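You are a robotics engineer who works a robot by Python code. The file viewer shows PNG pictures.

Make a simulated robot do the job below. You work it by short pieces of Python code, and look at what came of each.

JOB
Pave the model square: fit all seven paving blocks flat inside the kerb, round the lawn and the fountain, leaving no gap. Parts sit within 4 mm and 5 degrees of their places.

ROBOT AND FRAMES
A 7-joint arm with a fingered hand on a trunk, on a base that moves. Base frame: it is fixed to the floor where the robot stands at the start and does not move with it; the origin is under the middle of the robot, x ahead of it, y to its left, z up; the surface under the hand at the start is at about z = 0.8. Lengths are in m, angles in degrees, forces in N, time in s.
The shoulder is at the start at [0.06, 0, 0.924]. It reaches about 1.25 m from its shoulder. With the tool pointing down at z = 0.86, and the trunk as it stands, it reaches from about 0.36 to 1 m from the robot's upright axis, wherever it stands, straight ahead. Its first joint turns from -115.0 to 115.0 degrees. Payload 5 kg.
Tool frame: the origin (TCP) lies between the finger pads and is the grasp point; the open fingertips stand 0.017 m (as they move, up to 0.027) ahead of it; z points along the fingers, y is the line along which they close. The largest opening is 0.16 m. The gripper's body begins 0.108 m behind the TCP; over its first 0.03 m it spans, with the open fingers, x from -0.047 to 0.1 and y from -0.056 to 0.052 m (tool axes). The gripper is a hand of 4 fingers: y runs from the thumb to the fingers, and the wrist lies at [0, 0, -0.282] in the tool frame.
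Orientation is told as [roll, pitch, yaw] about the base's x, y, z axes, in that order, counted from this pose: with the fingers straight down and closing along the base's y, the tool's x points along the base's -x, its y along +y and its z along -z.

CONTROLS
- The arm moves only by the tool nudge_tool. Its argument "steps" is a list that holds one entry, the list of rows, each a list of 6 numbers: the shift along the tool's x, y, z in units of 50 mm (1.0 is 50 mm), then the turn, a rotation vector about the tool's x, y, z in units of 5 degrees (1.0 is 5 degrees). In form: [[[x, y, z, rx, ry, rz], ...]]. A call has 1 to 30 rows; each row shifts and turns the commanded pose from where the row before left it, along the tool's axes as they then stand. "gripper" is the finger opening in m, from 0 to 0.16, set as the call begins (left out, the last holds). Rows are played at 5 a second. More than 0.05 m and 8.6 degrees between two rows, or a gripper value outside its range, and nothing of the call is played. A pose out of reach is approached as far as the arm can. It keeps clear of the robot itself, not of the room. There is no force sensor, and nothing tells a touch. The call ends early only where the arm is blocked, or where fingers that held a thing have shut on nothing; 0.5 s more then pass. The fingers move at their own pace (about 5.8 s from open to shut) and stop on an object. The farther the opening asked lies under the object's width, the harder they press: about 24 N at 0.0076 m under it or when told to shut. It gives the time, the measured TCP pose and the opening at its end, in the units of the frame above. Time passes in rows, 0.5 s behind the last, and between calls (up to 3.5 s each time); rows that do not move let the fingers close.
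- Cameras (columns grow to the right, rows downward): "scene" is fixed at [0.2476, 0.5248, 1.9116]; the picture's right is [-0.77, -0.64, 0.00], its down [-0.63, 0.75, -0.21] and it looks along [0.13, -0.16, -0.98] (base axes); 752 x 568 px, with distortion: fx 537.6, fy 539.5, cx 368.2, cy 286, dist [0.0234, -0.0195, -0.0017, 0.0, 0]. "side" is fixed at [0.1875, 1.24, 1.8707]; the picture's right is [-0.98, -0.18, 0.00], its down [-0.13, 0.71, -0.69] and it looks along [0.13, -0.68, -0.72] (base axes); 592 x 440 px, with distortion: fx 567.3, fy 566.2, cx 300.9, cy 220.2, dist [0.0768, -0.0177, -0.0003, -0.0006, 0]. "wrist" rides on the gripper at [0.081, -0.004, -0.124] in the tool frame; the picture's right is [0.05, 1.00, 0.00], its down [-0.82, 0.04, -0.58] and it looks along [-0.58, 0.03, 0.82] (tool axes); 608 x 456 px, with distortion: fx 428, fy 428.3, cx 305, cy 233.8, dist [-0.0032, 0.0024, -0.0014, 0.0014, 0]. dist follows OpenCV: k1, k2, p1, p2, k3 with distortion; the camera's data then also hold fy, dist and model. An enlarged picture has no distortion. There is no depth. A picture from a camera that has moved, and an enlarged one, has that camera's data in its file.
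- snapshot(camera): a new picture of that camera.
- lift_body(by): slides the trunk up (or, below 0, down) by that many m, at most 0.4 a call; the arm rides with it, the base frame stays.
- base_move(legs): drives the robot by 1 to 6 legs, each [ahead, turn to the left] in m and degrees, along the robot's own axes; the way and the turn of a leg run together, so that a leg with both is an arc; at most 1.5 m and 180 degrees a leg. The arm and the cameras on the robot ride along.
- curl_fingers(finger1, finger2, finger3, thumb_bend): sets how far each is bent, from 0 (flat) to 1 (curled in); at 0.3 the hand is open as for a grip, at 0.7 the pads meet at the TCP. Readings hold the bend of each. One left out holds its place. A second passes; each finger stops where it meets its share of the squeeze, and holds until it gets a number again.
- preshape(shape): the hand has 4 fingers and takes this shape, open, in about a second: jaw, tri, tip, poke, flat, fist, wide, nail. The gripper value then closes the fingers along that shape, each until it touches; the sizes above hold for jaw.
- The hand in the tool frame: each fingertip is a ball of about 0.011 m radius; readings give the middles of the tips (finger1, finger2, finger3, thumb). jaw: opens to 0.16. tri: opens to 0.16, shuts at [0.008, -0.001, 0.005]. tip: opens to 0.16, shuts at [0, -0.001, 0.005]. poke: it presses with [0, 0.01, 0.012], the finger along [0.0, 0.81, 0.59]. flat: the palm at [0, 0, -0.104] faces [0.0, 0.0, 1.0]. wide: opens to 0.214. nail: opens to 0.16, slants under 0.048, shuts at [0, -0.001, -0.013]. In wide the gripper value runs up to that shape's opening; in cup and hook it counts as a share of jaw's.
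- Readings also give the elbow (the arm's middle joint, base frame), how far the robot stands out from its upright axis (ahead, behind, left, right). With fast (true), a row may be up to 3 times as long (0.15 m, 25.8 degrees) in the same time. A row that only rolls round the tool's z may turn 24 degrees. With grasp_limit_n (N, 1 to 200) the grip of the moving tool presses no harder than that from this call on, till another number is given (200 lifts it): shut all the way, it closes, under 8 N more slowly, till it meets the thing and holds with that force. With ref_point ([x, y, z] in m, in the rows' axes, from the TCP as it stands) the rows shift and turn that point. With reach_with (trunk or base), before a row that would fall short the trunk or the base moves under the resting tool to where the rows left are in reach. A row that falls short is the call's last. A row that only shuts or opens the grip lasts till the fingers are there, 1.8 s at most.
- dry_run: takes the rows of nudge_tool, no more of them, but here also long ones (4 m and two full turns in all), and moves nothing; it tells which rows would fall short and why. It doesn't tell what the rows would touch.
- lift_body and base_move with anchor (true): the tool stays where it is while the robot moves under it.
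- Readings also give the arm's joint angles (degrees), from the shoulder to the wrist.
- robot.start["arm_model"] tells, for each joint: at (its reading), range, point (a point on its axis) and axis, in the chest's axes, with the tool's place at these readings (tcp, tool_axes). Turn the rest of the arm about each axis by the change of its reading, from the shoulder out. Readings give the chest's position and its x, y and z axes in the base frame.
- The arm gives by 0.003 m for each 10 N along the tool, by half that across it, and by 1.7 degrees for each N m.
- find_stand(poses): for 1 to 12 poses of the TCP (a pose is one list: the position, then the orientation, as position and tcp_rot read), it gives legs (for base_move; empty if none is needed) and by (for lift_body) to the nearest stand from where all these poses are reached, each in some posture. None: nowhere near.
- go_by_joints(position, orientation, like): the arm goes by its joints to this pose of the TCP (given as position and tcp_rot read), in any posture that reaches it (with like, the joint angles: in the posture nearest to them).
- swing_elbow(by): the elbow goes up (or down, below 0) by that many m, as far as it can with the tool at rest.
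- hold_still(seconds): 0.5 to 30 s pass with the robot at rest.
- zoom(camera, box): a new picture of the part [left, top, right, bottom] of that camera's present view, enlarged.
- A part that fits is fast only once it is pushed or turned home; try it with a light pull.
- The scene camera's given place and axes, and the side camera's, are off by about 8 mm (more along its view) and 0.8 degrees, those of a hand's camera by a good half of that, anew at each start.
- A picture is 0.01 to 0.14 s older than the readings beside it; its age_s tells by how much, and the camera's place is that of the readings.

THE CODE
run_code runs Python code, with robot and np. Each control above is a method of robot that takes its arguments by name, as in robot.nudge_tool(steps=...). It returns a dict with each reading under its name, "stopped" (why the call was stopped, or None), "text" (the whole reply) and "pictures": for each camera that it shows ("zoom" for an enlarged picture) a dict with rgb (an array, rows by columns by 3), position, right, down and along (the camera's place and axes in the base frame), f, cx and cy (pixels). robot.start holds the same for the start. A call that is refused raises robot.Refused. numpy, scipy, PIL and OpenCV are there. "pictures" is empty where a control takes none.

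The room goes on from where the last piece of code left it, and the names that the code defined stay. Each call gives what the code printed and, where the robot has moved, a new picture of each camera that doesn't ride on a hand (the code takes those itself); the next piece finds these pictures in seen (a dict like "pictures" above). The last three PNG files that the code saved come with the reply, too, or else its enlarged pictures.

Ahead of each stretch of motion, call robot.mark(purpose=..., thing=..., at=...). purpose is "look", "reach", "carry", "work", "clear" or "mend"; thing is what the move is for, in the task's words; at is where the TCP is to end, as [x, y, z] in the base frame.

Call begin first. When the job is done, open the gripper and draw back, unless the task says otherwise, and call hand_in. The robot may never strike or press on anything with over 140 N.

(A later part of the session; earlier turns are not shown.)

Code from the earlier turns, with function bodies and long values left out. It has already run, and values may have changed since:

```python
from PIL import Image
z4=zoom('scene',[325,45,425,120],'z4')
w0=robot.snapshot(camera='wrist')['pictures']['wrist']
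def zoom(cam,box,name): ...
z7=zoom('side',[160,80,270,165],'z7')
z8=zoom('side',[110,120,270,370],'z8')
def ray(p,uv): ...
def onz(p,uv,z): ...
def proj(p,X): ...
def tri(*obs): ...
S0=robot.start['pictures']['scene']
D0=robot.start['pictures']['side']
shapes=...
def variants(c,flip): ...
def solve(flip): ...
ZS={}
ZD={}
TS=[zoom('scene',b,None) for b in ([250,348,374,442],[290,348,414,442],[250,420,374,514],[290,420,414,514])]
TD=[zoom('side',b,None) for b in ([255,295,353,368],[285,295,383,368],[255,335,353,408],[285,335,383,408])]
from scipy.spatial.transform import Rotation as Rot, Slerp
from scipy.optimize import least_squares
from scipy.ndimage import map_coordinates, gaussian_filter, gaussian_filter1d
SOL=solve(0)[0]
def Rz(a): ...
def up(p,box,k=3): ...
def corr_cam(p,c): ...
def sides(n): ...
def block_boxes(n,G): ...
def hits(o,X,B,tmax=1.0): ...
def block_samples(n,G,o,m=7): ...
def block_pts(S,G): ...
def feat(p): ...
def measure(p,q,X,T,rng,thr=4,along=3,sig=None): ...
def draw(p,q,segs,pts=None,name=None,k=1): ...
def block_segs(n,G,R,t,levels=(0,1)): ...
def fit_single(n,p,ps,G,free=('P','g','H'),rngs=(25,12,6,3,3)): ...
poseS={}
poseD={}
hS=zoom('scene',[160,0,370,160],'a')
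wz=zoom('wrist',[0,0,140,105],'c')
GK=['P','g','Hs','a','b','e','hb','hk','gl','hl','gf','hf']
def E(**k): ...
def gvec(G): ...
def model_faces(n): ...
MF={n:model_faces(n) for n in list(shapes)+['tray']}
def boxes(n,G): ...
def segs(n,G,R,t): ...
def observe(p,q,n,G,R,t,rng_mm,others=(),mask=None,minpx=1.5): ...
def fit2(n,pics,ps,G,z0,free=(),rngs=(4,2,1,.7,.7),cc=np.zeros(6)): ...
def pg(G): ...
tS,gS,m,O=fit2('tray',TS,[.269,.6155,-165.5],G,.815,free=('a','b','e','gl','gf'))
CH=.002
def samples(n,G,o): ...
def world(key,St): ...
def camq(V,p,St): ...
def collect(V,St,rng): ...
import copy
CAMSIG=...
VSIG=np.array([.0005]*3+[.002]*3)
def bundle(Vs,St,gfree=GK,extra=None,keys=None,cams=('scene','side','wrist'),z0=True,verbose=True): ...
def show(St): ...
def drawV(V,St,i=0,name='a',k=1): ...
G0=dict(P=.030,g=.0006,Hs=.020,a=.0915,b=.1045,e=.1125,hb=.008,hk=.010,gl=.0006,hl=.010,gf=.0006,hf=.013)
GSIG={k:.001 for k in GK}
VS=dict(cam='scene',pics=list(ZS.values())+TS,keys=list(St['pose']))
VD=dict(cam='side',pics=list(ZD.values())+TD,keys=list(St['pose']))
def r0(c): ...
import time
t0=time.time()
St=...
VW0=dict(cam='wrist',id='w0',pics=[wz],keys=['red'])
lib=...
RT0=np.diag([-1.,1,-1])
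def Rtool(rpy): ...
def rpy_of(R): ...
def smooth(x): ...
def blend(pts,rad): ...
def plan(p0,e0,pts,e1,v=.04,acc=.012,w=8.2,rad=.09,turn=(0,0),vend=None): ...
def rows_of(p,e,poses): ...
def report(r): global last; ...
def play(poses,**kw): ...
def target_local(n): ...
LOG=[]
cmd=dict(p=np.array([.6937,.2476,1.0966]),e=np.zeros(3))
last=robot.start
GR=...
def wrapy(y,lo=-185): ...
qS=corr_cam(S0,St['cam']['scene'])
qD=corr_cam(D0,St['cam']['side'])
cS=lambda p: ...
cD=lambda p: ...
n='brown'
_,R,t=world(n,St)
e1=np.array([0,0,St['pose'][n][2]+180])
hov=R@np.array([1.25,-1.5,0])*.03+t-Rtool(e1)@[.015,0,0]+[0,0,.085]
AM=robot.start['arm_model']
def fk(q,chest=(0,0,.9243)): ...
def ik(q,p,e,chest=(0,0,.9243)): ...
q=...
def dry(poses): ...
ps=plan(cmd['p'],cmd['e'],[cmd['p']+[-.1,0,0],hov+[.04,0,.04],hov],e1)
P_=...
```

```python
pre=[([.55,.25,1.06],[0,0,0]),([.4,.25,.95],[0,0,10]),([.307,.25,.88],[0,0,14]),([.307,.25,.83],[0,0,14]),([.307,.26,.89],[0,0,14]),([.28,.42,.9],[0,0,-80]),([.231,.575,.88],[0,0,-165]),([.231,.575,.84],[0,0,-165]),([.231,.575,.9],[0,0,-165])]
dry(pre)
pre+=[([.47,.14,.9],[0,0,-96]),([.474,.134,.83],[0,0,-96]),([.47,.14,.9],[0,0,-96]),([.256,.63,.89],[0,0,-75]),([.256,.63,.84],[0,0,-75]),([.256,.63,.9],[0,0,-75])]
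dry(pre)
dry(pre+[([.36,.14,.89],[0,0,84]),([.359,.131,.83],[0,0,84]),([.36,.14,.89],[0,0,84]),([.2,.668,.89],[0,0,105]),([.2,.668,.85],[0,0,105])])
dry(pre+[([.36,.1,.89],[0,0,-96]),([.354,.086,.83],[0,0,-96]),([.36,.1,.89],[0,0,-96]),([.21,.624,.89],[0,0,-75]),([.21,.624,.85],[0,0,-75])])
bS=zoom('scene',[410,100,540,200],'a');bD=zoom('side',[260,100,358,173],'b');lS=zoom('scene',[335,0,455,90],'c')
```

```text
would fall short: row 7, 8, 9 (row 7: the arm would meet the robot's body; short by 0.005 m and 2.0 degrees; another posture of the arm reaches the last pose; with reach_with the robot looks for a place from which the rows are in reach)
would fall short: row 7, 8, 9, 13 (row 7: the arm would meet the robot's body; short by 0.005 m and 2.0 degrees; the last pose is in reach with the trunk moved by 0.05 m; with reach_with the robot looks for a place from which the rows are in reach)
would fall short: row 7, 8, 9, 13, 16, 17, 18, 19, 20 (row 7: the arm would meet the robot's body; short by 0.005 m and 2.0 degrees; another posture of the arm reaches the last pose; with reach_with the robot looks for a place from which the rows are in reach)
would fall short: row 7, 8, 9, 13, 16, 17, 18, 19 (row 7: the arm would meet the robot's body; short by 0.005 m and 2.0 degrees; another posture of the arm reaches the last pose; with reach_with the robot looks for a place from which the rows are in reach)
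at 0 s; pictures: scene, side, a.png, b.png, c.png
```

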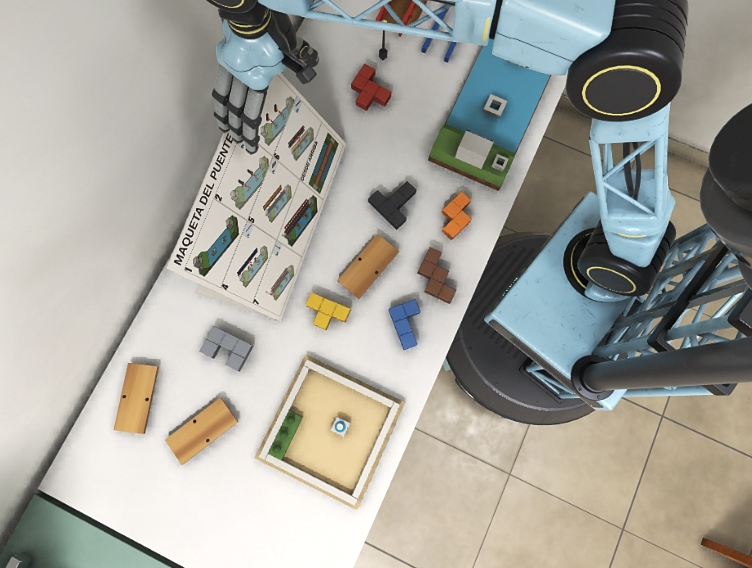

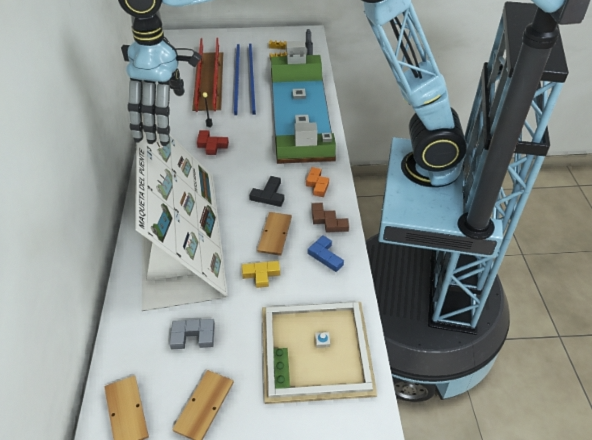

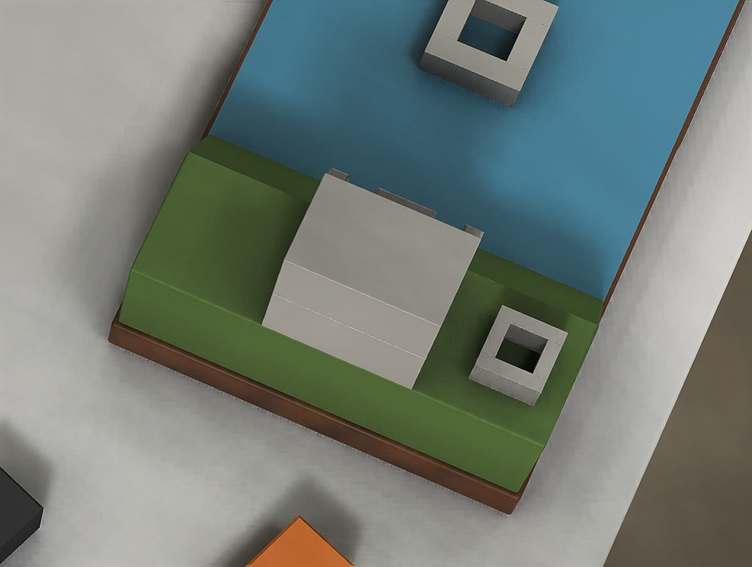

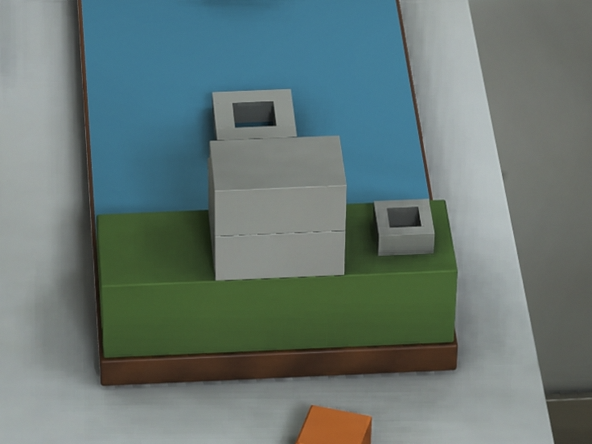

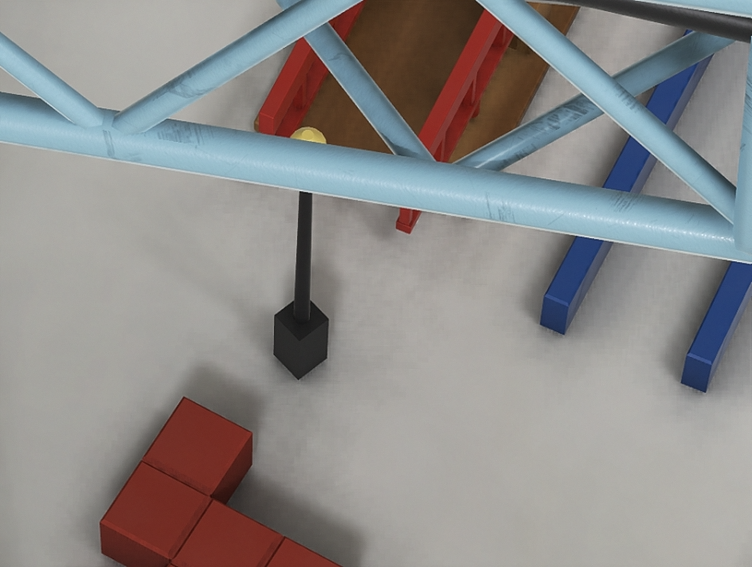

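```python
print('abut',tri((cS(bS),(287,261)),(cD(bD),(215,190))),tri((cS(bS),(442,326)),(cD(bD),(346,184))),'bank',tri((cS(bS),(131,270)),(cD(bD),(101,286))),tri((cS(bS),(543,445)),(cD(bD),(456,268))))
print('lamp top',tri((cS(lS),(308,141)),(cD(z7),(244,78))))
print('wall',onz(qD,(365,166),0),onz(qD,(590,158),0),'table edge',onz(qS,(361,566),.8),onz(qS,(553,110),.8),'chair',onz(qS,(702,542),0))
print('platform',tri((qS,(487,320)),(qD,(382,226))),tri((qS,(588,193)),(qD,(392,138))))
seq=[]
for n in ['brown','black','orange','red','grey','blue','yellow']:
    (r,c),dy,wd,sh=GR[n]
    _,R,t=world(n,St);gl=np.array([c,-r,0])*.03;off=np.array([.015 if sh=='tri' else 0,0,0])
    yk=wrapy(St['pose'][n][2]+dy);pk=R@gl+t+[0,0,.03]-Rtool([0,0,yk])@off
    tl,k=target_local(n);_,Rt,tt=world('tray',St)
    yl=wrapy(St['pose']['tray'][2]+k+dy);pl=Rt@(Rz(k)@gl+tl*.03)+tt+[0,0,.04]-Rtool([0,0,yl])@off
    seq+=[(pk+[0,0,.08],yk),(pk,yk),(pl+[0,0,.07],yl),(pl,yl)]
for d,h in[(-.06,15),(-.08,20),(-.09,25)]:
    a=np.radians(h);b=np.array([d*np.sin(a)/a,d*(1-np.cos(a))/a,0]);print(d,h,b)
    for i in range(7):
        s=seq[4*i:4*i+4];s=s[:2]+[((s[0][0]+s[2][0])/2,(s[0][1]+s[2][1])/2)]+s[2:]
        s=[(np.array([.45,.4,1.0]),(h+s[0][1])/2)]+s
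        dry([(Rz(-h)@(p-b),[0,0,y-h]) for p,y in s])
```

```text
abut (array([0.4329, 0.0276, 0.9118]), [0.0005, 0.0005]) (array([0.3759, 0.0124, 0.9119]), [0.0002, 0.0002]) bank (array([0.4845, 0.0414, 0.8597]), [0.0002, 0.0002]) (array([0.3255, 0.0001, 0.8614]), [0.0001, 0.0001])
lamp top (array([ 0.7278, -0.0936,  0.9097]), [0.0008, 0.0008])
wall [ 0.2727 -0.9164  0.    ] [-0.8123 -1.1756  0.    ] table edge [0.0673 0.7692 0.8   ] [ 0.3452 -0.2312  0.8   ] chair [-0.8673  0.1717  0.    ]
platform (array([0.1695, 0.2466, 0.8172]), [0.0007, 0.0007]) (array([ 0.1719, -0.1069,  0.822 ]), [0.0002, 0.0002])
-0.06 15 [-0.0593 -0.0078  0.    ]
every row is in reach
every row is in reach
every row is in reach
every row is in reach
every row is in reach
every row is in reach
every row is in reach
-0.08 20 [-0.0784 -0.0138  0.    ]
every row is in reach
every row is in reach
every row is in reach
every row is in reach
every row is in reach
every row is in reach
every row is in reach
-0.09 25 [-0.0872 -0.0193  0.    ]
every row is in reach
every row is in reach
every row is in reach
every row is in reach
every row is in reach
every row is in reach
every row is in reach
at 0 s; pictures: scene, side
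```

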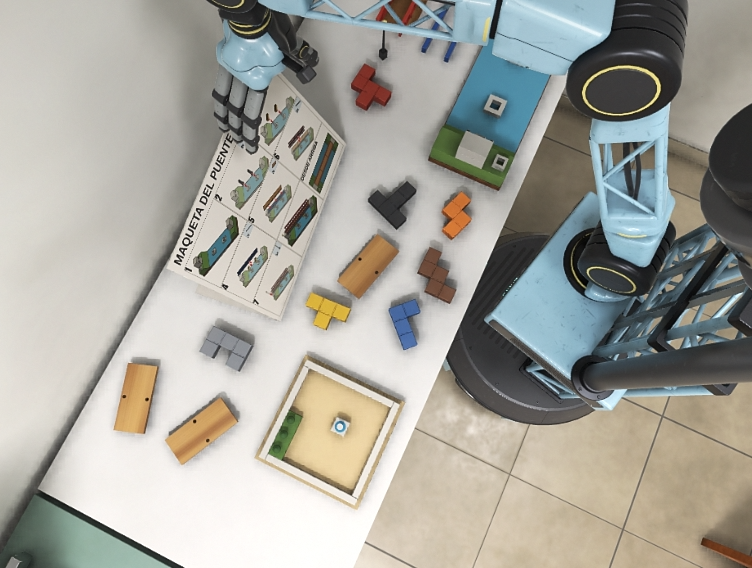

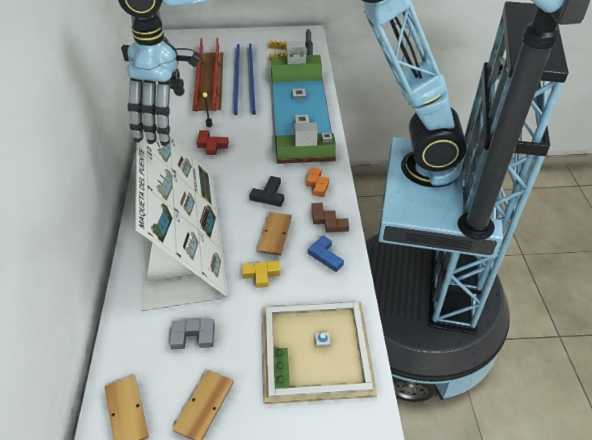

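```python
robot.mark(purpose='reach',thing='brown paving block',at=[0.307,0.25,0.83])
r=robot.base_move(legs=[[-0.08,20]])
print(r['text'])
cmd['p']=np.array(r['position']);cmd['e']=np.array([0,0,r['tcp_rot'][2]]);last=r
w1=robot.snapshot(camera='wrist')['pictures']['wrist'];Image.fromarray(w1['rgb']).save('a.png')
print({a:b for a,b in w1.items() if a!='rgb'})
```

```text
time: 1.6
position: [0.4905, 0.458, 1.0948]
tcp_rot: [0.0, 0.0, 20.1]
width: 0.1599
shape: jaw
bend: [0.3, 0.3, 0.3, 0.3]
fingertips: [[0.0304, 0.0904, 0.0067], [-0.0006, 0.0905, 0.0059], [-0.0297, 0.0898, 0.0061], [0.0, -0.0919, 0.0047]]
joint angles: [-10.0, 21.4, 16.4, 74.2, -6.0, 85.2, -64.1]
elbow: [0.1623, 0.13, 1.3734]
trunk travel left (down, up): [-0.279, 0.711]
robot x, y, heading: [-0.0776, -0.0092, 20.2]
stands out: [0.746, 0.31, 0.35, 0.35]
chest position: [-0.0764, -0.0137, 0.9231]
chest axes: [[0.9389, 0.3442, -0.0003], [-0.3442, 0.9389, 0.0], [0.0003, 0.0001, 1.0]]
{'position': array([0.4155, 0.4277, 1.2201]), 'right': array([-0.3927,  0.9196,  0.0003]), 'down': array([0.751 , 0.3205, 0.5774]), 'along': array([ 0.5309,  0.227 , -0.8164]), 'f': 428.0, 'cx': 305.0, 'cy': 233.8, 'fy': 428.3, 'dist': array([-0.0032,  0.0024, -0.0014,  0.0014,  0.    ]), 'model': 'radial', 'age_s': 0.112}
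at 2 s; pictures: scene, side, a.png
```

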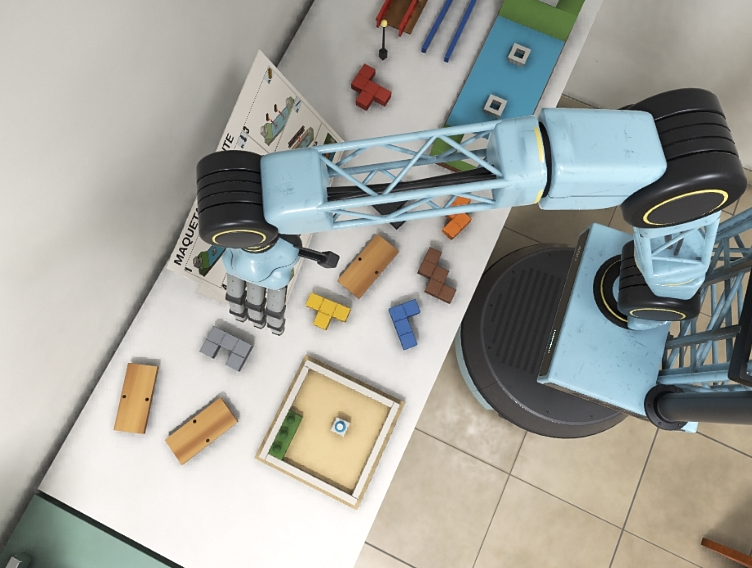

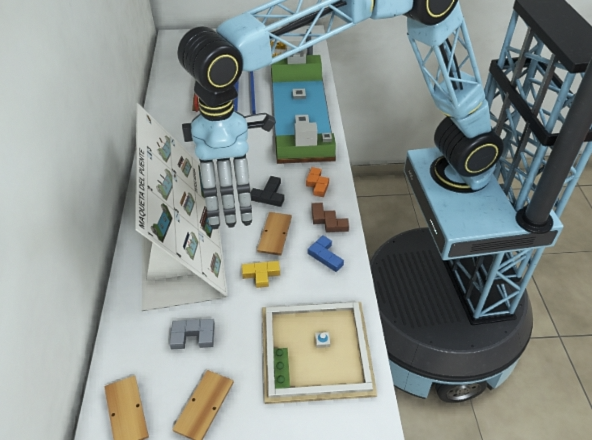

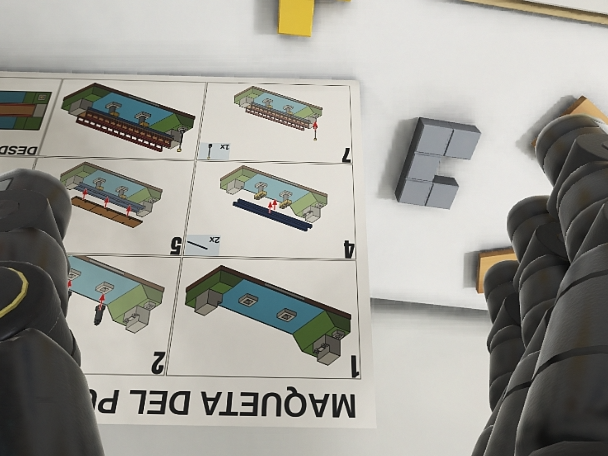

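```python
def orth(p):
    U,_,Vt=np.linalg.svd(np.c_[p['right'],p['down'],p['along']]);return U@Vt
a_=np.radians(2.9);al=np.array([-.5773*np.cos(a_),.5773*np.sin(a_),.81654]);ri=np.array([np.sin(a_),np.cos(a_),0])
RTC=np.c_[ri,np.cross(al,ri),al];TTC=np.array([.081,-.004,-.124])
def tool_from(p):
    R=orth(p)@RTC.T;return np.array(p['position'])-R@TTC,R
for p in(w0,w1): t,R=tool_from(p);print(t,rpy_of(R))
VW1=dict(cam='wrist',id='w1',pics=[zoom('wrist',[365,105,515,218],None),zoom('wrist',[250,0,390,105],None)],keys=['grey','yellow'])
t,R=tool_from(w1);cmd['p']=t;cmd['e']=np.array([0,0,20.2])
n='brown';_,R,t=world(n,St);e1=np.array([0,0,St['pose'][n][2]+180])
r=robot.preshape(shape='tri');report(r)
ft=np.array(r['fingertips']);print(ft)
hov=R@np.array([1.25,-1.5,0])*.03+t-Rtool(e1)@[.015,0,0]+[0,0,.075]
ps=plan(cmd['p'],cmd['e'],[hov+[0,0,.07],hov],e1)
play(ps,gripper=.078)
def wview(id,keys,boxes_=([0,0,304,228],[304,0,608,228],[0,228,304,456],[304,228,608,456],[152,114,456,342])):
    w=robot.snapshot(camera='wrist')['pictures']['wrist'];Image.fromarray(w['rgb']).save('w.png')
    t,R=tool_from(w);print('tool by camera',t,rpy_of(R).round(2),'minus cmd',((t-cmd['p'])*1000).round(2),((rpy_of(R)-cmd['e']+180)%360-180).round(2))
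    return dict(cam='wrist',id=id,full=w,pics=[zoom('wrist',b,None) for b in boxes_],keys=keys,tips=np.array(last['fingertips']),cmd=copy.deepcopy(cmd))
VW2=wview('w2',['brown','black','orange','blue'])
```

```text
[0.6922 0.2477 1.0963] [ 0.0246  0.0215 -0.0407]
[0.4901 0.4595 1.0961] [ 0.0182 -0.0061 20.2241]
t 2.5 stopped None pos [0.4906, 0.4576, 1.0951] rot [0.0, -0.1, 20.1] | minus cmd mm [ 0.5 -1.9 -1. ] [ 0.  -0.1 -0.1] width 0.1599
  tips [[0.0304, 0.0904, 0.0067], [-0.0006, 0.0905, 0.0059], [-0.0302, 0.1236, -0.0139], [-0.0001, -0.0932, 0.0042]] bend [0.3, 0.3, 0.02, 0.27] joints [-10.0, 21.4, 16.5, 74.2, -5.9, 85.2, -64.1] chest [-0.0765, -0.0136, 0.9231]
[[ 0.0304  0.0904  0.0067]
 [-0.0006  0.0905  0.0059]
 [-0.0302  0.1236 -0.0139]
 [-0.0001 -0.0932  0.0042]]
rows 13 t 5.5 stopped None pos [0.3066, 0.2482, 0.8743] rot [0.1, 0.0, 13.6] | minus cmd mm [-0.7 -1.9 -1.8] [ 0.1   0.   -0.34] width 0.0782
  tips [[0.0305, 0.049, 0.0061], [-0.0009, 0.0491, 0.0057], [-0.0306, 0.1256, -0.0149], [0.0001, -0.0518, 0.0049]] bend [0.51, 0.51, 0.01, 0.49] joints [-3.0, -1.7, 13.0, 132.3, 0.6, 49.3, -67.9] chest [-0.0766, -0.0136, 0.9231]
tool by camera [0.3066 0.2485 0.8743] [ 0.13  0.09 13.73] minus cmd [-0.69 -1.59 -1.79] [ 0.13  0.09 -0.2 ]
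at 6 s; pictures: scene, side, w.png
```

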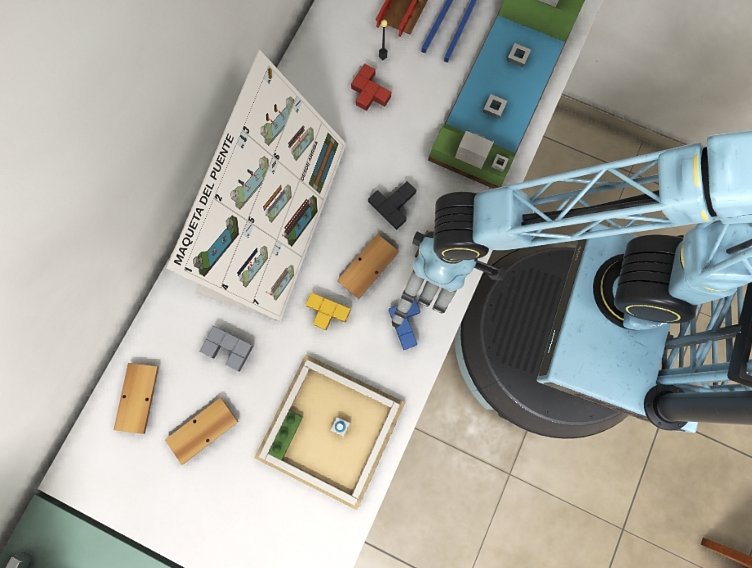

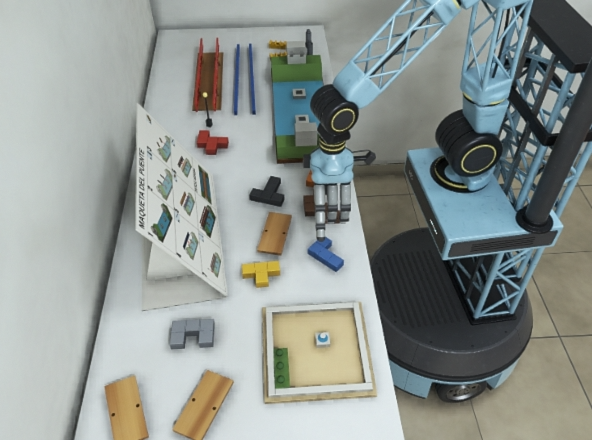

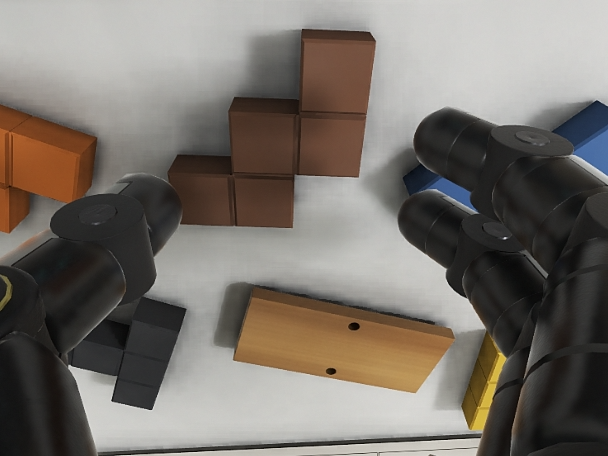

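```python
f1=zoom('wrist',[370,95,590,260],'a');f2=zoom('wrist',[40,160,220,295],'b')
hD2=zoom('side',[280,180,380,255],'c')
print(last['text'])
```

```text
time: 5.5
position: [0.3066, 0.2482, 0.8743]
tcp_rot: [0.1, 0.0, 13.6]
width: 0.0782
shape: tri
bend: [0.51, 0.51, 0.01, 0.49]
fingertips: [[0.0305, 0.049, 0.0061], [-0.0009, 0.0491, 0.0057], [-0.0306, 0.1256, -0.0149], [0.0001, -0.0518, 0.0049]]
joint angles: [-3.0, -1.7, 13.0, 132.3, 0.6, 49.3, -67.9]
elbow: [0.0002, 0.027, 1.4254]
joints allow a turn about the tool's z of: [240.0, -100.0]
trunk travel left (down, up): [-0.279, 0.711]
robot x, y, heading: [-0.0775, -0.0092, 20.2]
stands out: [0.513, 0.31, 0.35, 0.35]
chest position: [-0.0766, -0.0136, 0.9231]
chest axes: [[0.9393, 0.3431, 0.0], [-0.3431, 0.9393, -0.0001], [-0.0001, 0.0001, 1.0]]
at 6 s; pictures: a.png, b.png, c.png
```

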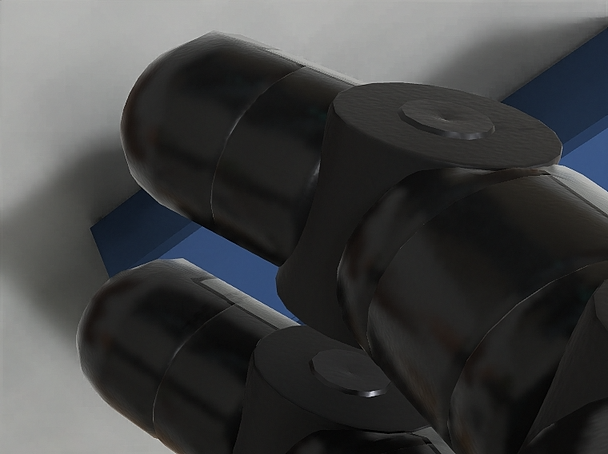

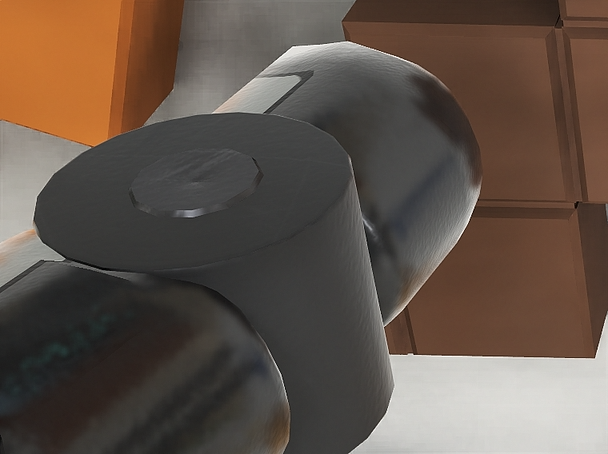

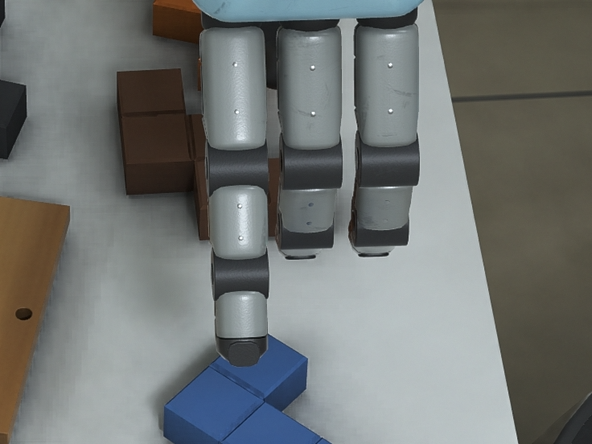

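```python
lib=r'''
def finger_mask(V,St_=None):
    tips=V['tips']
    def m(q,X):
        c=St['cam']['wrist'];Rc=RTC@Rot.from_rotvec(c[3:]).as_matrix();oc=TTC+RTC@c[:3]
        D=((X-q['position'])@orth(q))@Rc.T;L=np.linalg.norm(D,axis=1);D=D/L[:,None];ok=np.ones(len(X),bool)
        for i,t in enumerate(tips):
            for cen,r in finger_balls(t,i==3):
                v=cen-oc;s=np.minimum(D@v,L);ok&=np.linalg.norm(v-D*s[:,None],axis=1)>r
        return ok
    return m
def finger_balls(t,thumb):
    sg=-1 if thumb else 1;y=abs(t[1]);a=np.radians(np.interp(y,[.011,.05,.091,.125],[65,45,15,-35]))
    j2=t+.025*np.array([0,sg*np.sin(a),-np.cos(a)]);b=np.radians(np.interp(y,[.011,.05,.091,.125],[40,22,-5,-37]))
    j1=j2+.038*np.array([0,sg*np.sin(b),-np.cos(b)]);j0=np.array([t[0],sg*.04,-.105])
    return [(t+(j2-t)*s,.0122+.003*s) for s in(0,.33,.66)]+[(j2+(j1-j2)*s,.02) for s in(0,.33,.66)]+[(j1+(j0-j1)*s,.022) for s in(0,.33,.66,1)]
def refine_arc(p,pts,cen):
    pts=np.array(pts,float);nn=pts-cen;nn/=np.linalg.norm(nn,axis=1)[:,None];s=np.arange(-4,4.01,.25);F=feat(p)
    u=pts[:,None]+nn[:,None]*s[None,:,None]
    pr=np.stack([map_coordinates(F[...,k],[u[...,1],u[...,0]],order=1) for k in range(3)],-1)
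    g=np.linalg.norm(gaussian_filter1d(pr,2,axis=1,order=1),axis=2)
    return pts+nn*s[g.argmax(1)][:,None]
def arc_res(S,arcs):
    c=S['cam']['wrist'];Rc=RTC@Rot.from_rotvec(c[3:]).as_matrix();oc=TTC+RTC@c[:3];out=[]
    for p,pts,cen in arcs:
        d=np.c_[(pts[:,0]-p['cx'])/p['f'],(pts[:,1]-p['cy'])/p['f'],np.ones(len(pts))]@Rc.T;d/=np.linalg.norm(d,axis=1)[:,None]
        out.append(np.linalg.norm(np.cross(d,np.array(cen)-oc),axis=1)-.011)
    return np.concatenate(out)
def locate(V,St,rngs=(4,3,2,1,.6),init=None):
    """free fit of this view's camera to the known scene"""
    St['view'][V['id']]=np.zeros(6) if init is None else init.copy()
    for rng in rngs:
        collect(V,St,rng);gv=gvec(St['G'])
        Xs=[(o['A']@gv)@world(o['key'],St)[1].T+world(o['key'],St)[2] for o in V['obs']]
        q0={id(p):corr_cam(p,St['cam'][V['cam']]) for p in V['pics']}
        def res(x):
            qs={k:corr_cam(q,x/1000) for k,q in q0.items()}
            return np.concatenate([((proj(qs[id(o['p'])],X)-o['e'])*o['nn']).sum(1)/o['sc'] for o,X in zip(V['obs'],Xs)]+[x*.03*rng])
        r=least_squares(res,St['view'][V['id']]*1000,loss='cauchy',f_scale=max(.1,rng/4));St['view'][V['id']]=r.x/1000
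    print('locate',V['id'],r.x[:3].round(2),np.degrees(r.x[3:]/1000).round(3),'med',np.median(abs(r.fun)).round(3),len(r.fun))
'''
open('lib5.py','w').write(lib);exec(lib)
ARCS=[(f1,refine_arc(f1,[(175,46),(160,55),(137,80),(124,108),(121,135),(128,165),(145,190)],(210,125)),(.03,.0491,.006)),
(f1,refine_arc(f1,[(130,268),(110,281),(88,305),(78,330),(77,355),(86,378),(100,396)],(160,340)),(0,.0491,.006)),
(f2,refine_arc(f2,[(370,47),(410,62),(445,87),(470,120),(481,160),(478,195),(465,228)],(370,160)),(0,-.0514,.0045))]
print(arc_res(St,ARCS)*1000)
VW2['mask']=finger_mask(VW2)
locate(VW2,St,(6,4,3,2,1,.6));locate(VW1,St,(6,4,3,2,1,.6));locate(VW0,St,(6,4,3,2,1,.6))
def mosaic(V,name='a'):
    ims=[drawV(V,St,i,None) for i in range(4)];h=min(i.shape[0] for i in ims)
    Image.fromarray(np.vstack([np.hstack([i[:h] for i in ims[:2]]),np.hstack([i[:h] for i in ims[2:]])])).save(name+'.png')
mosaic(VW2);drawV(VW1,St,0,'b');drawV(VW0,St,0,'c');
```

```text
[ 1.0339  2.0536  3.2217  4.039   4.1983  4.4712  4.096   0.7237  2.1235  3.0167  4.0344  4.312   4.315   4.0254  0.0193 -1.6198 -2.7809 -3.51   -2.9901
 -2.0317 -0.7817]
locate w2 [-1.93 -5.89 -2.13] [-1.018  1.268  0.61 ] med 0.134 98
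locate w1 [ 4.83 -2.59 -1.92] [ 0.168 -0.241 -0.026] med 0.049 119
locate w0 [ 3.17 -3.6  -1.48] [-0.065 -0.011  0.097] med 0.007 48
at 6 s; pictures: a.png, b.png, c.png
```

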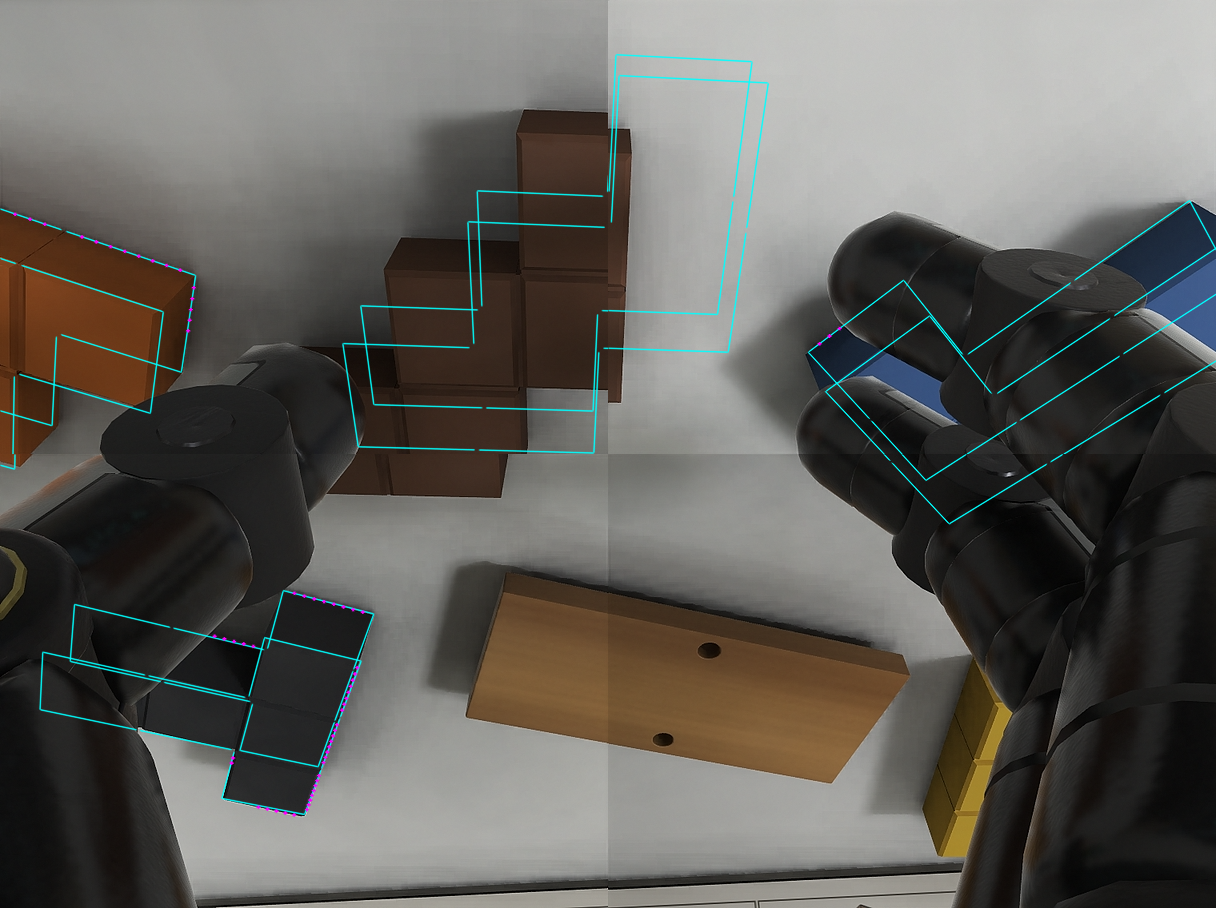

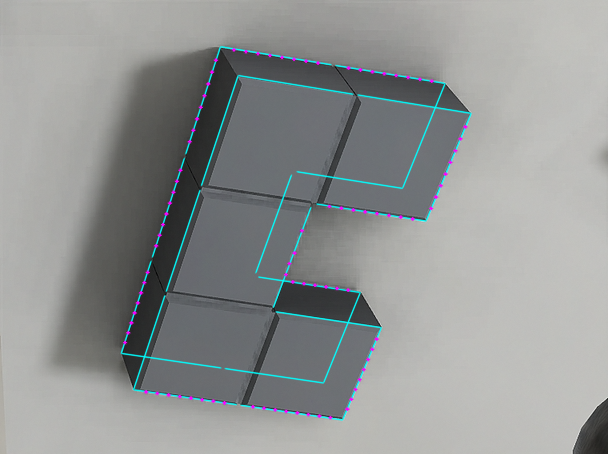

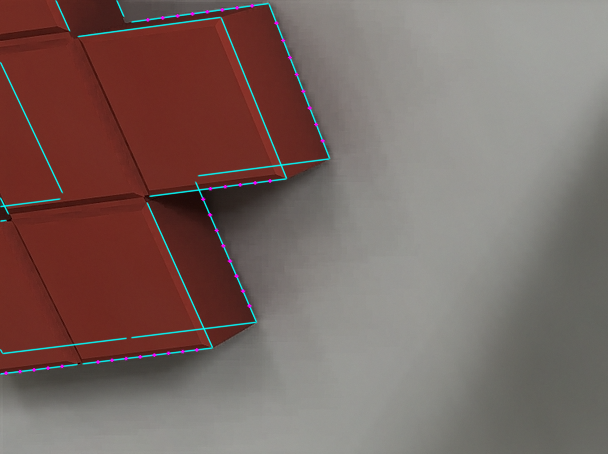

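```python
VW2a=dict(VW2);VW2a['pics']=[VW2['full']]
VW2=wview('w2',['black','orange','blue'])
s2=zoom('scene',[350,170,510,290],'a');d2=zoom('side',[255,160,375,250],'b')
```

```text
tool by camera [0.3067 0.2486 0.8745] [ 0.16  0.04 13.75] minus cmd [-0.62 -1.49 -1.53] [ 0.16  0.04 -0.18]
at 6 s; pictures: w.png, a.png, b.png
```

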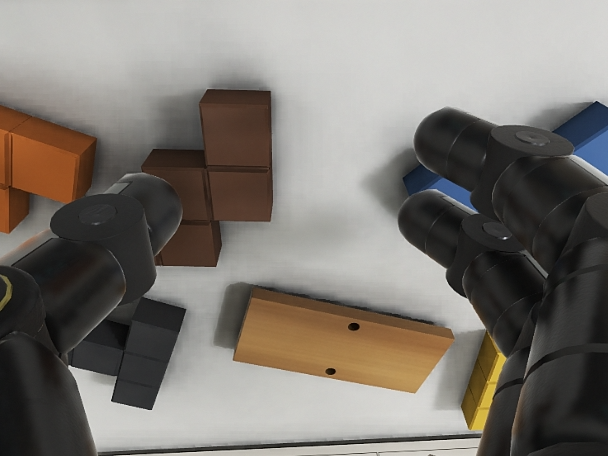

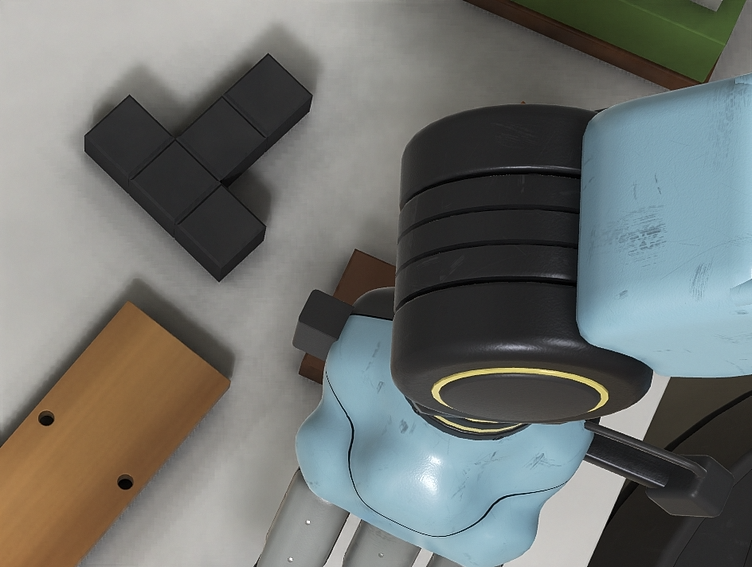

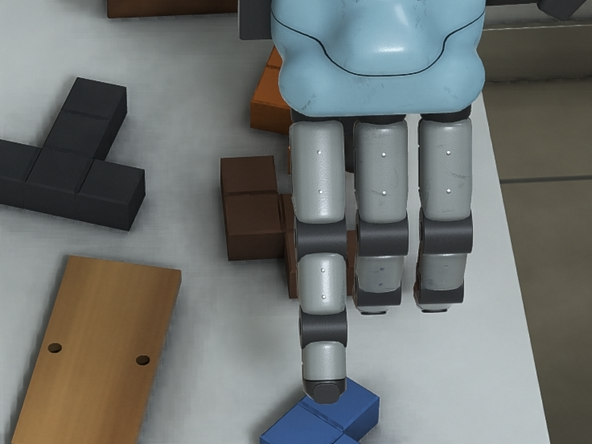

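```python
import re
def world(key,St):
    n=re.split('[@#]',key)[0];ps=St['pose'][key]
    return n,Rz(ps[2]),np.array([ps[0],ps[1],St['z0']+(St['G']['hb'] if '@' in key else 0)])
VW2a['id']='w2a';VW2a['mask']=finger_mask(VW2a)
locate(VW2a,St,(4,3,2,1,.6),init=np.array([.004,-.004,-.002,0,0,0]))
VW2['mask']=finger_mask(VW2)
locate(VW2,St,(2,1,.6),init=St['view']['w2a'])
q=camq(VW2,VW2['full'],St)
A=onz(q,(271,221),St['z0']+.02);B=onz(q,(270,104),St['z0']+.02);yaw=np.degrees(np.arctan2(*(B-A)[1::-1]))
t=A-Rz(yaw)@np.array([.5*.03+.0006,-2.5*.03+.0006,0]);St['pose']['brown#2']=np.array([t[0],t[1],yaw]);print(St['pose']['brown#2'],np.linalg.norm(A-B))
VW2['keys'].append('brown#2')
VD2=dict(cam='side',id='d2',pics=[d2],keys=['brown#2'],mask=lambda q,X:proj(q,X)[:,0]<280)
extra=lambda S:arc_res(S,ARCS)/.0008
for rng in(1.5,.8,.5):
    for V in(VW0,VW1,VW2,VD2): collect(V,St,rng)
    for V in(VS,VD): collect(V,St,.5)
    St=bundle([VS,VD,VW0,VW1,VW2,VD2],St,extra=extra)
show(St);print(arc_res(St,ARCS)*1000)
mosaic(VW2)
```

```text
locate w2a [ 7.08 -2.84 -2.37] [-0.202 -0.531  0.059] med 0.064 154
locate w2 [ 4.6  -3.89 -1.91] [-0.405 -0.083  0.204] med 0.026 85
[   0.3757    0.1781 -165.7908] 0.058797185159563295
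median |r| mm {'scene': 0.06, 'side': 0.069, 'w0': 0.02, 'w1': 0.034, 'w2': 0.042, 'd2': 0.964}
z0 0.802 +-mm 1.14
median |r| mm {'scene': 0.055, 'side': 0.067, 'w0': 0.02, 'w1': 0.032, 'w2': 0.024, 'd2': 0.484}
z0 0.8018 +-mm 1.13
median |r| mm {'scene': 0.053, 'side': 0.063, 'w0': 0.021, 'w1': 0.034, 'w2': 0.021}
z0 0.8018 +-mm 1.13
{'P': 29.99, 'g': 0.49, 'Hs': 19.67, 'a': 90.63, 'b': 104.17, 'e': 112.1, 'hb': 9.01, 'hk': 9.39, 'gl': 0.65, 'hl': 10.57, 'gf': 0.61, 'hf': 13.05}
scene [ 1.54 -0.64 -2.4 ] [ 0.182 -0.439 -0.093]
side [-1.52 -1.38 -5.16] [-0.434 -0.199 -0.179]
wrist [ 3.78 -1.61 -2.12] [-0.163 -0.051 -0.026]
 view w2 [ 0.11  0.1  -0.08] [-0.114 -0.028  0.096]
 view w1 [-0.07 -0.25 -0.08] [ 0.124 -0.047 -0.064]
 view w0 [0.04 0.12 0.17] [-0.04   0.06   0.002]
 view w2a [ 7.08 -2.84 -2.37] [-0.202 -0.531  0.059]
red [   0.7259   -0.0272 -170.5971]
grey [   0.576     0.6265 -165.979 ]
black [  0.5062   0.1302 174.1379]
brown [   0.3419    0.2116 -165.9594]
orange [  0.3716   0.0764 174.6393]
blue [   0.3217    0.3526 -119.6412]
yellow [   0.4686    0.4448 -162.5731]
tray [   0.2753    0.6182 -165.2238]
brown#2 [   0.3792    0.1781 -164.9701]
[-0.3755  0.0476  0.1792  0.3019  0.0747  0.2092  0.0328 -0.5799 -0.169  -0.3602  0.1135  0.1547  0.1886  0.1589  1.1475  0.4644  0.1135 -0.3014 -0.1095
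  0.1356  0.4713]
at 6 s; pictures: a.png
```

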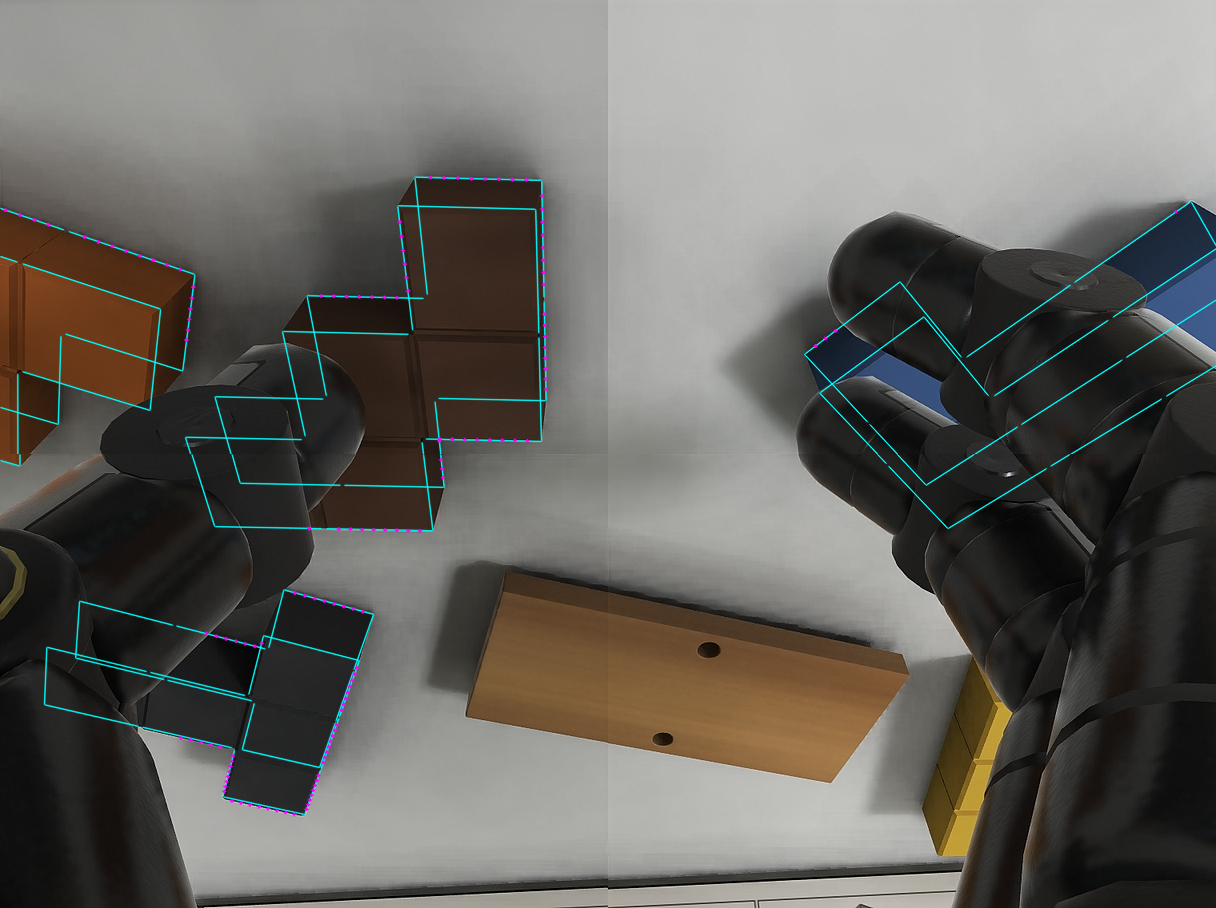

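```python
def toolcam(p):
    c=St['cam']['wrist'];Rc=RTC@Rot.from_rotvec(c[3:]).as_matrix();q=dict(p);q['position']=TTC+RTC@c[:3];q['right'],q['down'],q['along']=Rc.T;return q
qa=toolcam(f1);qb=toolcam(f1);qa['position']=qa['position']-[.03,0,0]
J=tri((qa,(448,116)),(qb,(350,368)));print('finger joint disc',J)
def onx(q,uv,x):
    o,d=ray(q,uv);return o+d*(x-o[0])/d[0]
x=J[0][0]
print('finger rim',onx(qa,(334,100),x-.001),onx(qa,(561,150),x-.001))
for xx in(x,x+.002):
    print('thumb disc',onx(toolcam(f2),(196,179),xx),'rim',onx(toolcam(f2),(34,220),xx-.001),onx(toolcam(f2),(351,165),xx-.001))
_,Rb,tb=world('brown#2',St);_,Ro,to=world('orange',St)
for c in[(.5,-2.5),(1.5,-2.5)]:
    X=Ro@np.array([c[0]*.03+(.0005 if c[0]<1 else -.0005),c[1]*.03+.0005,0])+to;print('orange corner in brown frame',Rb.T@(X-tb))
up(VW2['pics'][0],(260,160,580,454),3).save('a.png')
```

```text
finger joint disc (array([ 0.0114,  0.0625, -0.0162]), [0.0001, 0.0001])
finger rim [ 0.0104  0.0536 -0.0108] [ 0.0104  0.0719 -0.0209]
thumb disc [ 0.0114 -0.0591 -0.0169] rim [ 0.0104 -0.0707 -0.0228] [ 0.0104 -0.047  -0.012 ]
thumb disc [ 0.0134 -0.0574 -0.0199] rim [ 0.0124 -0.0688 -0.0256] [ 0.0124 -0.0458 -0.0151]
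orange corner in brown frame [0.0222 0.0211 0.    ]
orange corner in brown frame [0.0494 0.011  0.    ]
at 6 s; pictures: a.png
```

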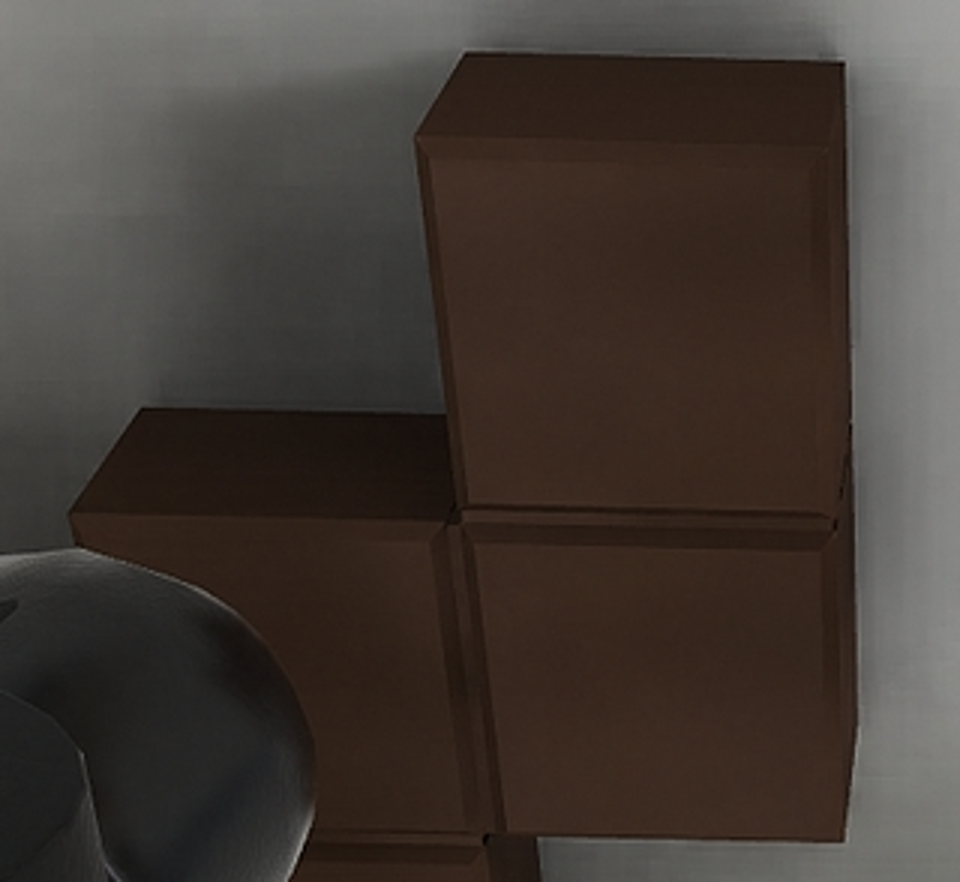

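```python
def handeye():
    c=St['cam']['wrist'];return RTC@Rot.from_rotvec(c[3:]).as_matrix(),TTC+RTC@c[:3]
def true_tool(V):
    q=camq(V,V['pics'][-1],St);Rc,oc=handeye();R=orth(q)@Rc.T;return q['position']-R@oc,R
def sync(V):
    t,R=true_tool(V);e=rpy_of(R);e[2]=cmd['e'][2]+(e[2]-cmd['e'][2]+180)%360-180
    print('seen tool',t,e.round(2),'minus cmd',((t-cmd['p'])*1000).round(2),(e-cmd['e']).round(2));cmd['p'],cmd['e']=t,e
sync(VW2)
GR['brown']=((1.5,1.05),180,2,'tri')
def grasp_pose(key,h):
    n,R,t=world(key,St);(r,c),dy,wd,sh=GR[n];e=np.array([0,0,wrapy(St['pose'][key][2]+dy)])
    return R@np.array([c,-r,0])*.03+t+[0,0,h]-Rtool(e)@[0,-.001,.006],e
gp,ge=grasp_pose('brown#2',.015);print(gp,ge)
robot.mark(purpose='reach',thing='brown paving block',at=gp.tolist())
play(plan(cmd['p'],cmd['e'],[gp+[0,0,.04],gp],ge,v=.02,acc=.007,rad=.02),gripper=.068)
VW3=wview('w3',['brown#2','orange','black'])
VW3['mask']=finger_mask(VW3);locate(VW3,St,(2,1,.5));mosaic(VW3)
t,R=true_tool(VW3);print(((t-cmd['p'])*1000).round(2),rpy_of(R)-cmd['e'])
```

```text
seen tool [0.3069 0.2488 0.8748] [ 0.2  -0.07 13.66] minus cmd [-0.36 -1.37 -1.24] [ 0.2  -0.07 -0.28]
[0.3368 0.2144 0.8228] [ 0.      0.     15.0299]
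rows 7 t 7.7 stopped None pos [0.3387, 0.2147, 0.8327] rot [-2.2, -0.3, 15.2] | minus cmd mm [1.9 0.3 9.9] [-2.2  -0.3   0.17] width 0.0669
  tips [[0.0294, 0.0441, 0.0057], [0.0, 0.0446, 0.0063], [-0.0306, 0.1256, -0.0149], [0.0, -0.0449, 0.0033]] bend [0.53, 0.53, 0.01, 0.52] joints [-1.3, 3.0, 10.4, 133.8, -4.0, 43.7, -70.5] chest [-0.0776, -0.0129, 0.9239]
tool by camera [0.3391 0.2142 0.8333] [-2.18 -0.39 15.3 ] minus cmd [ 2.3  -0.16 10.46] [-2.18 -0.39  0.27]
locate w3 [ 0.27 -0.98 -0.79] [ 0.032 -0.108  0.14 ] med 0.021 111
[ 1.04 -0.58 10.49] [-2.1873 -0.3646  0.0892]
at 8 s; pictures: scene, side, w.png, a.png
```

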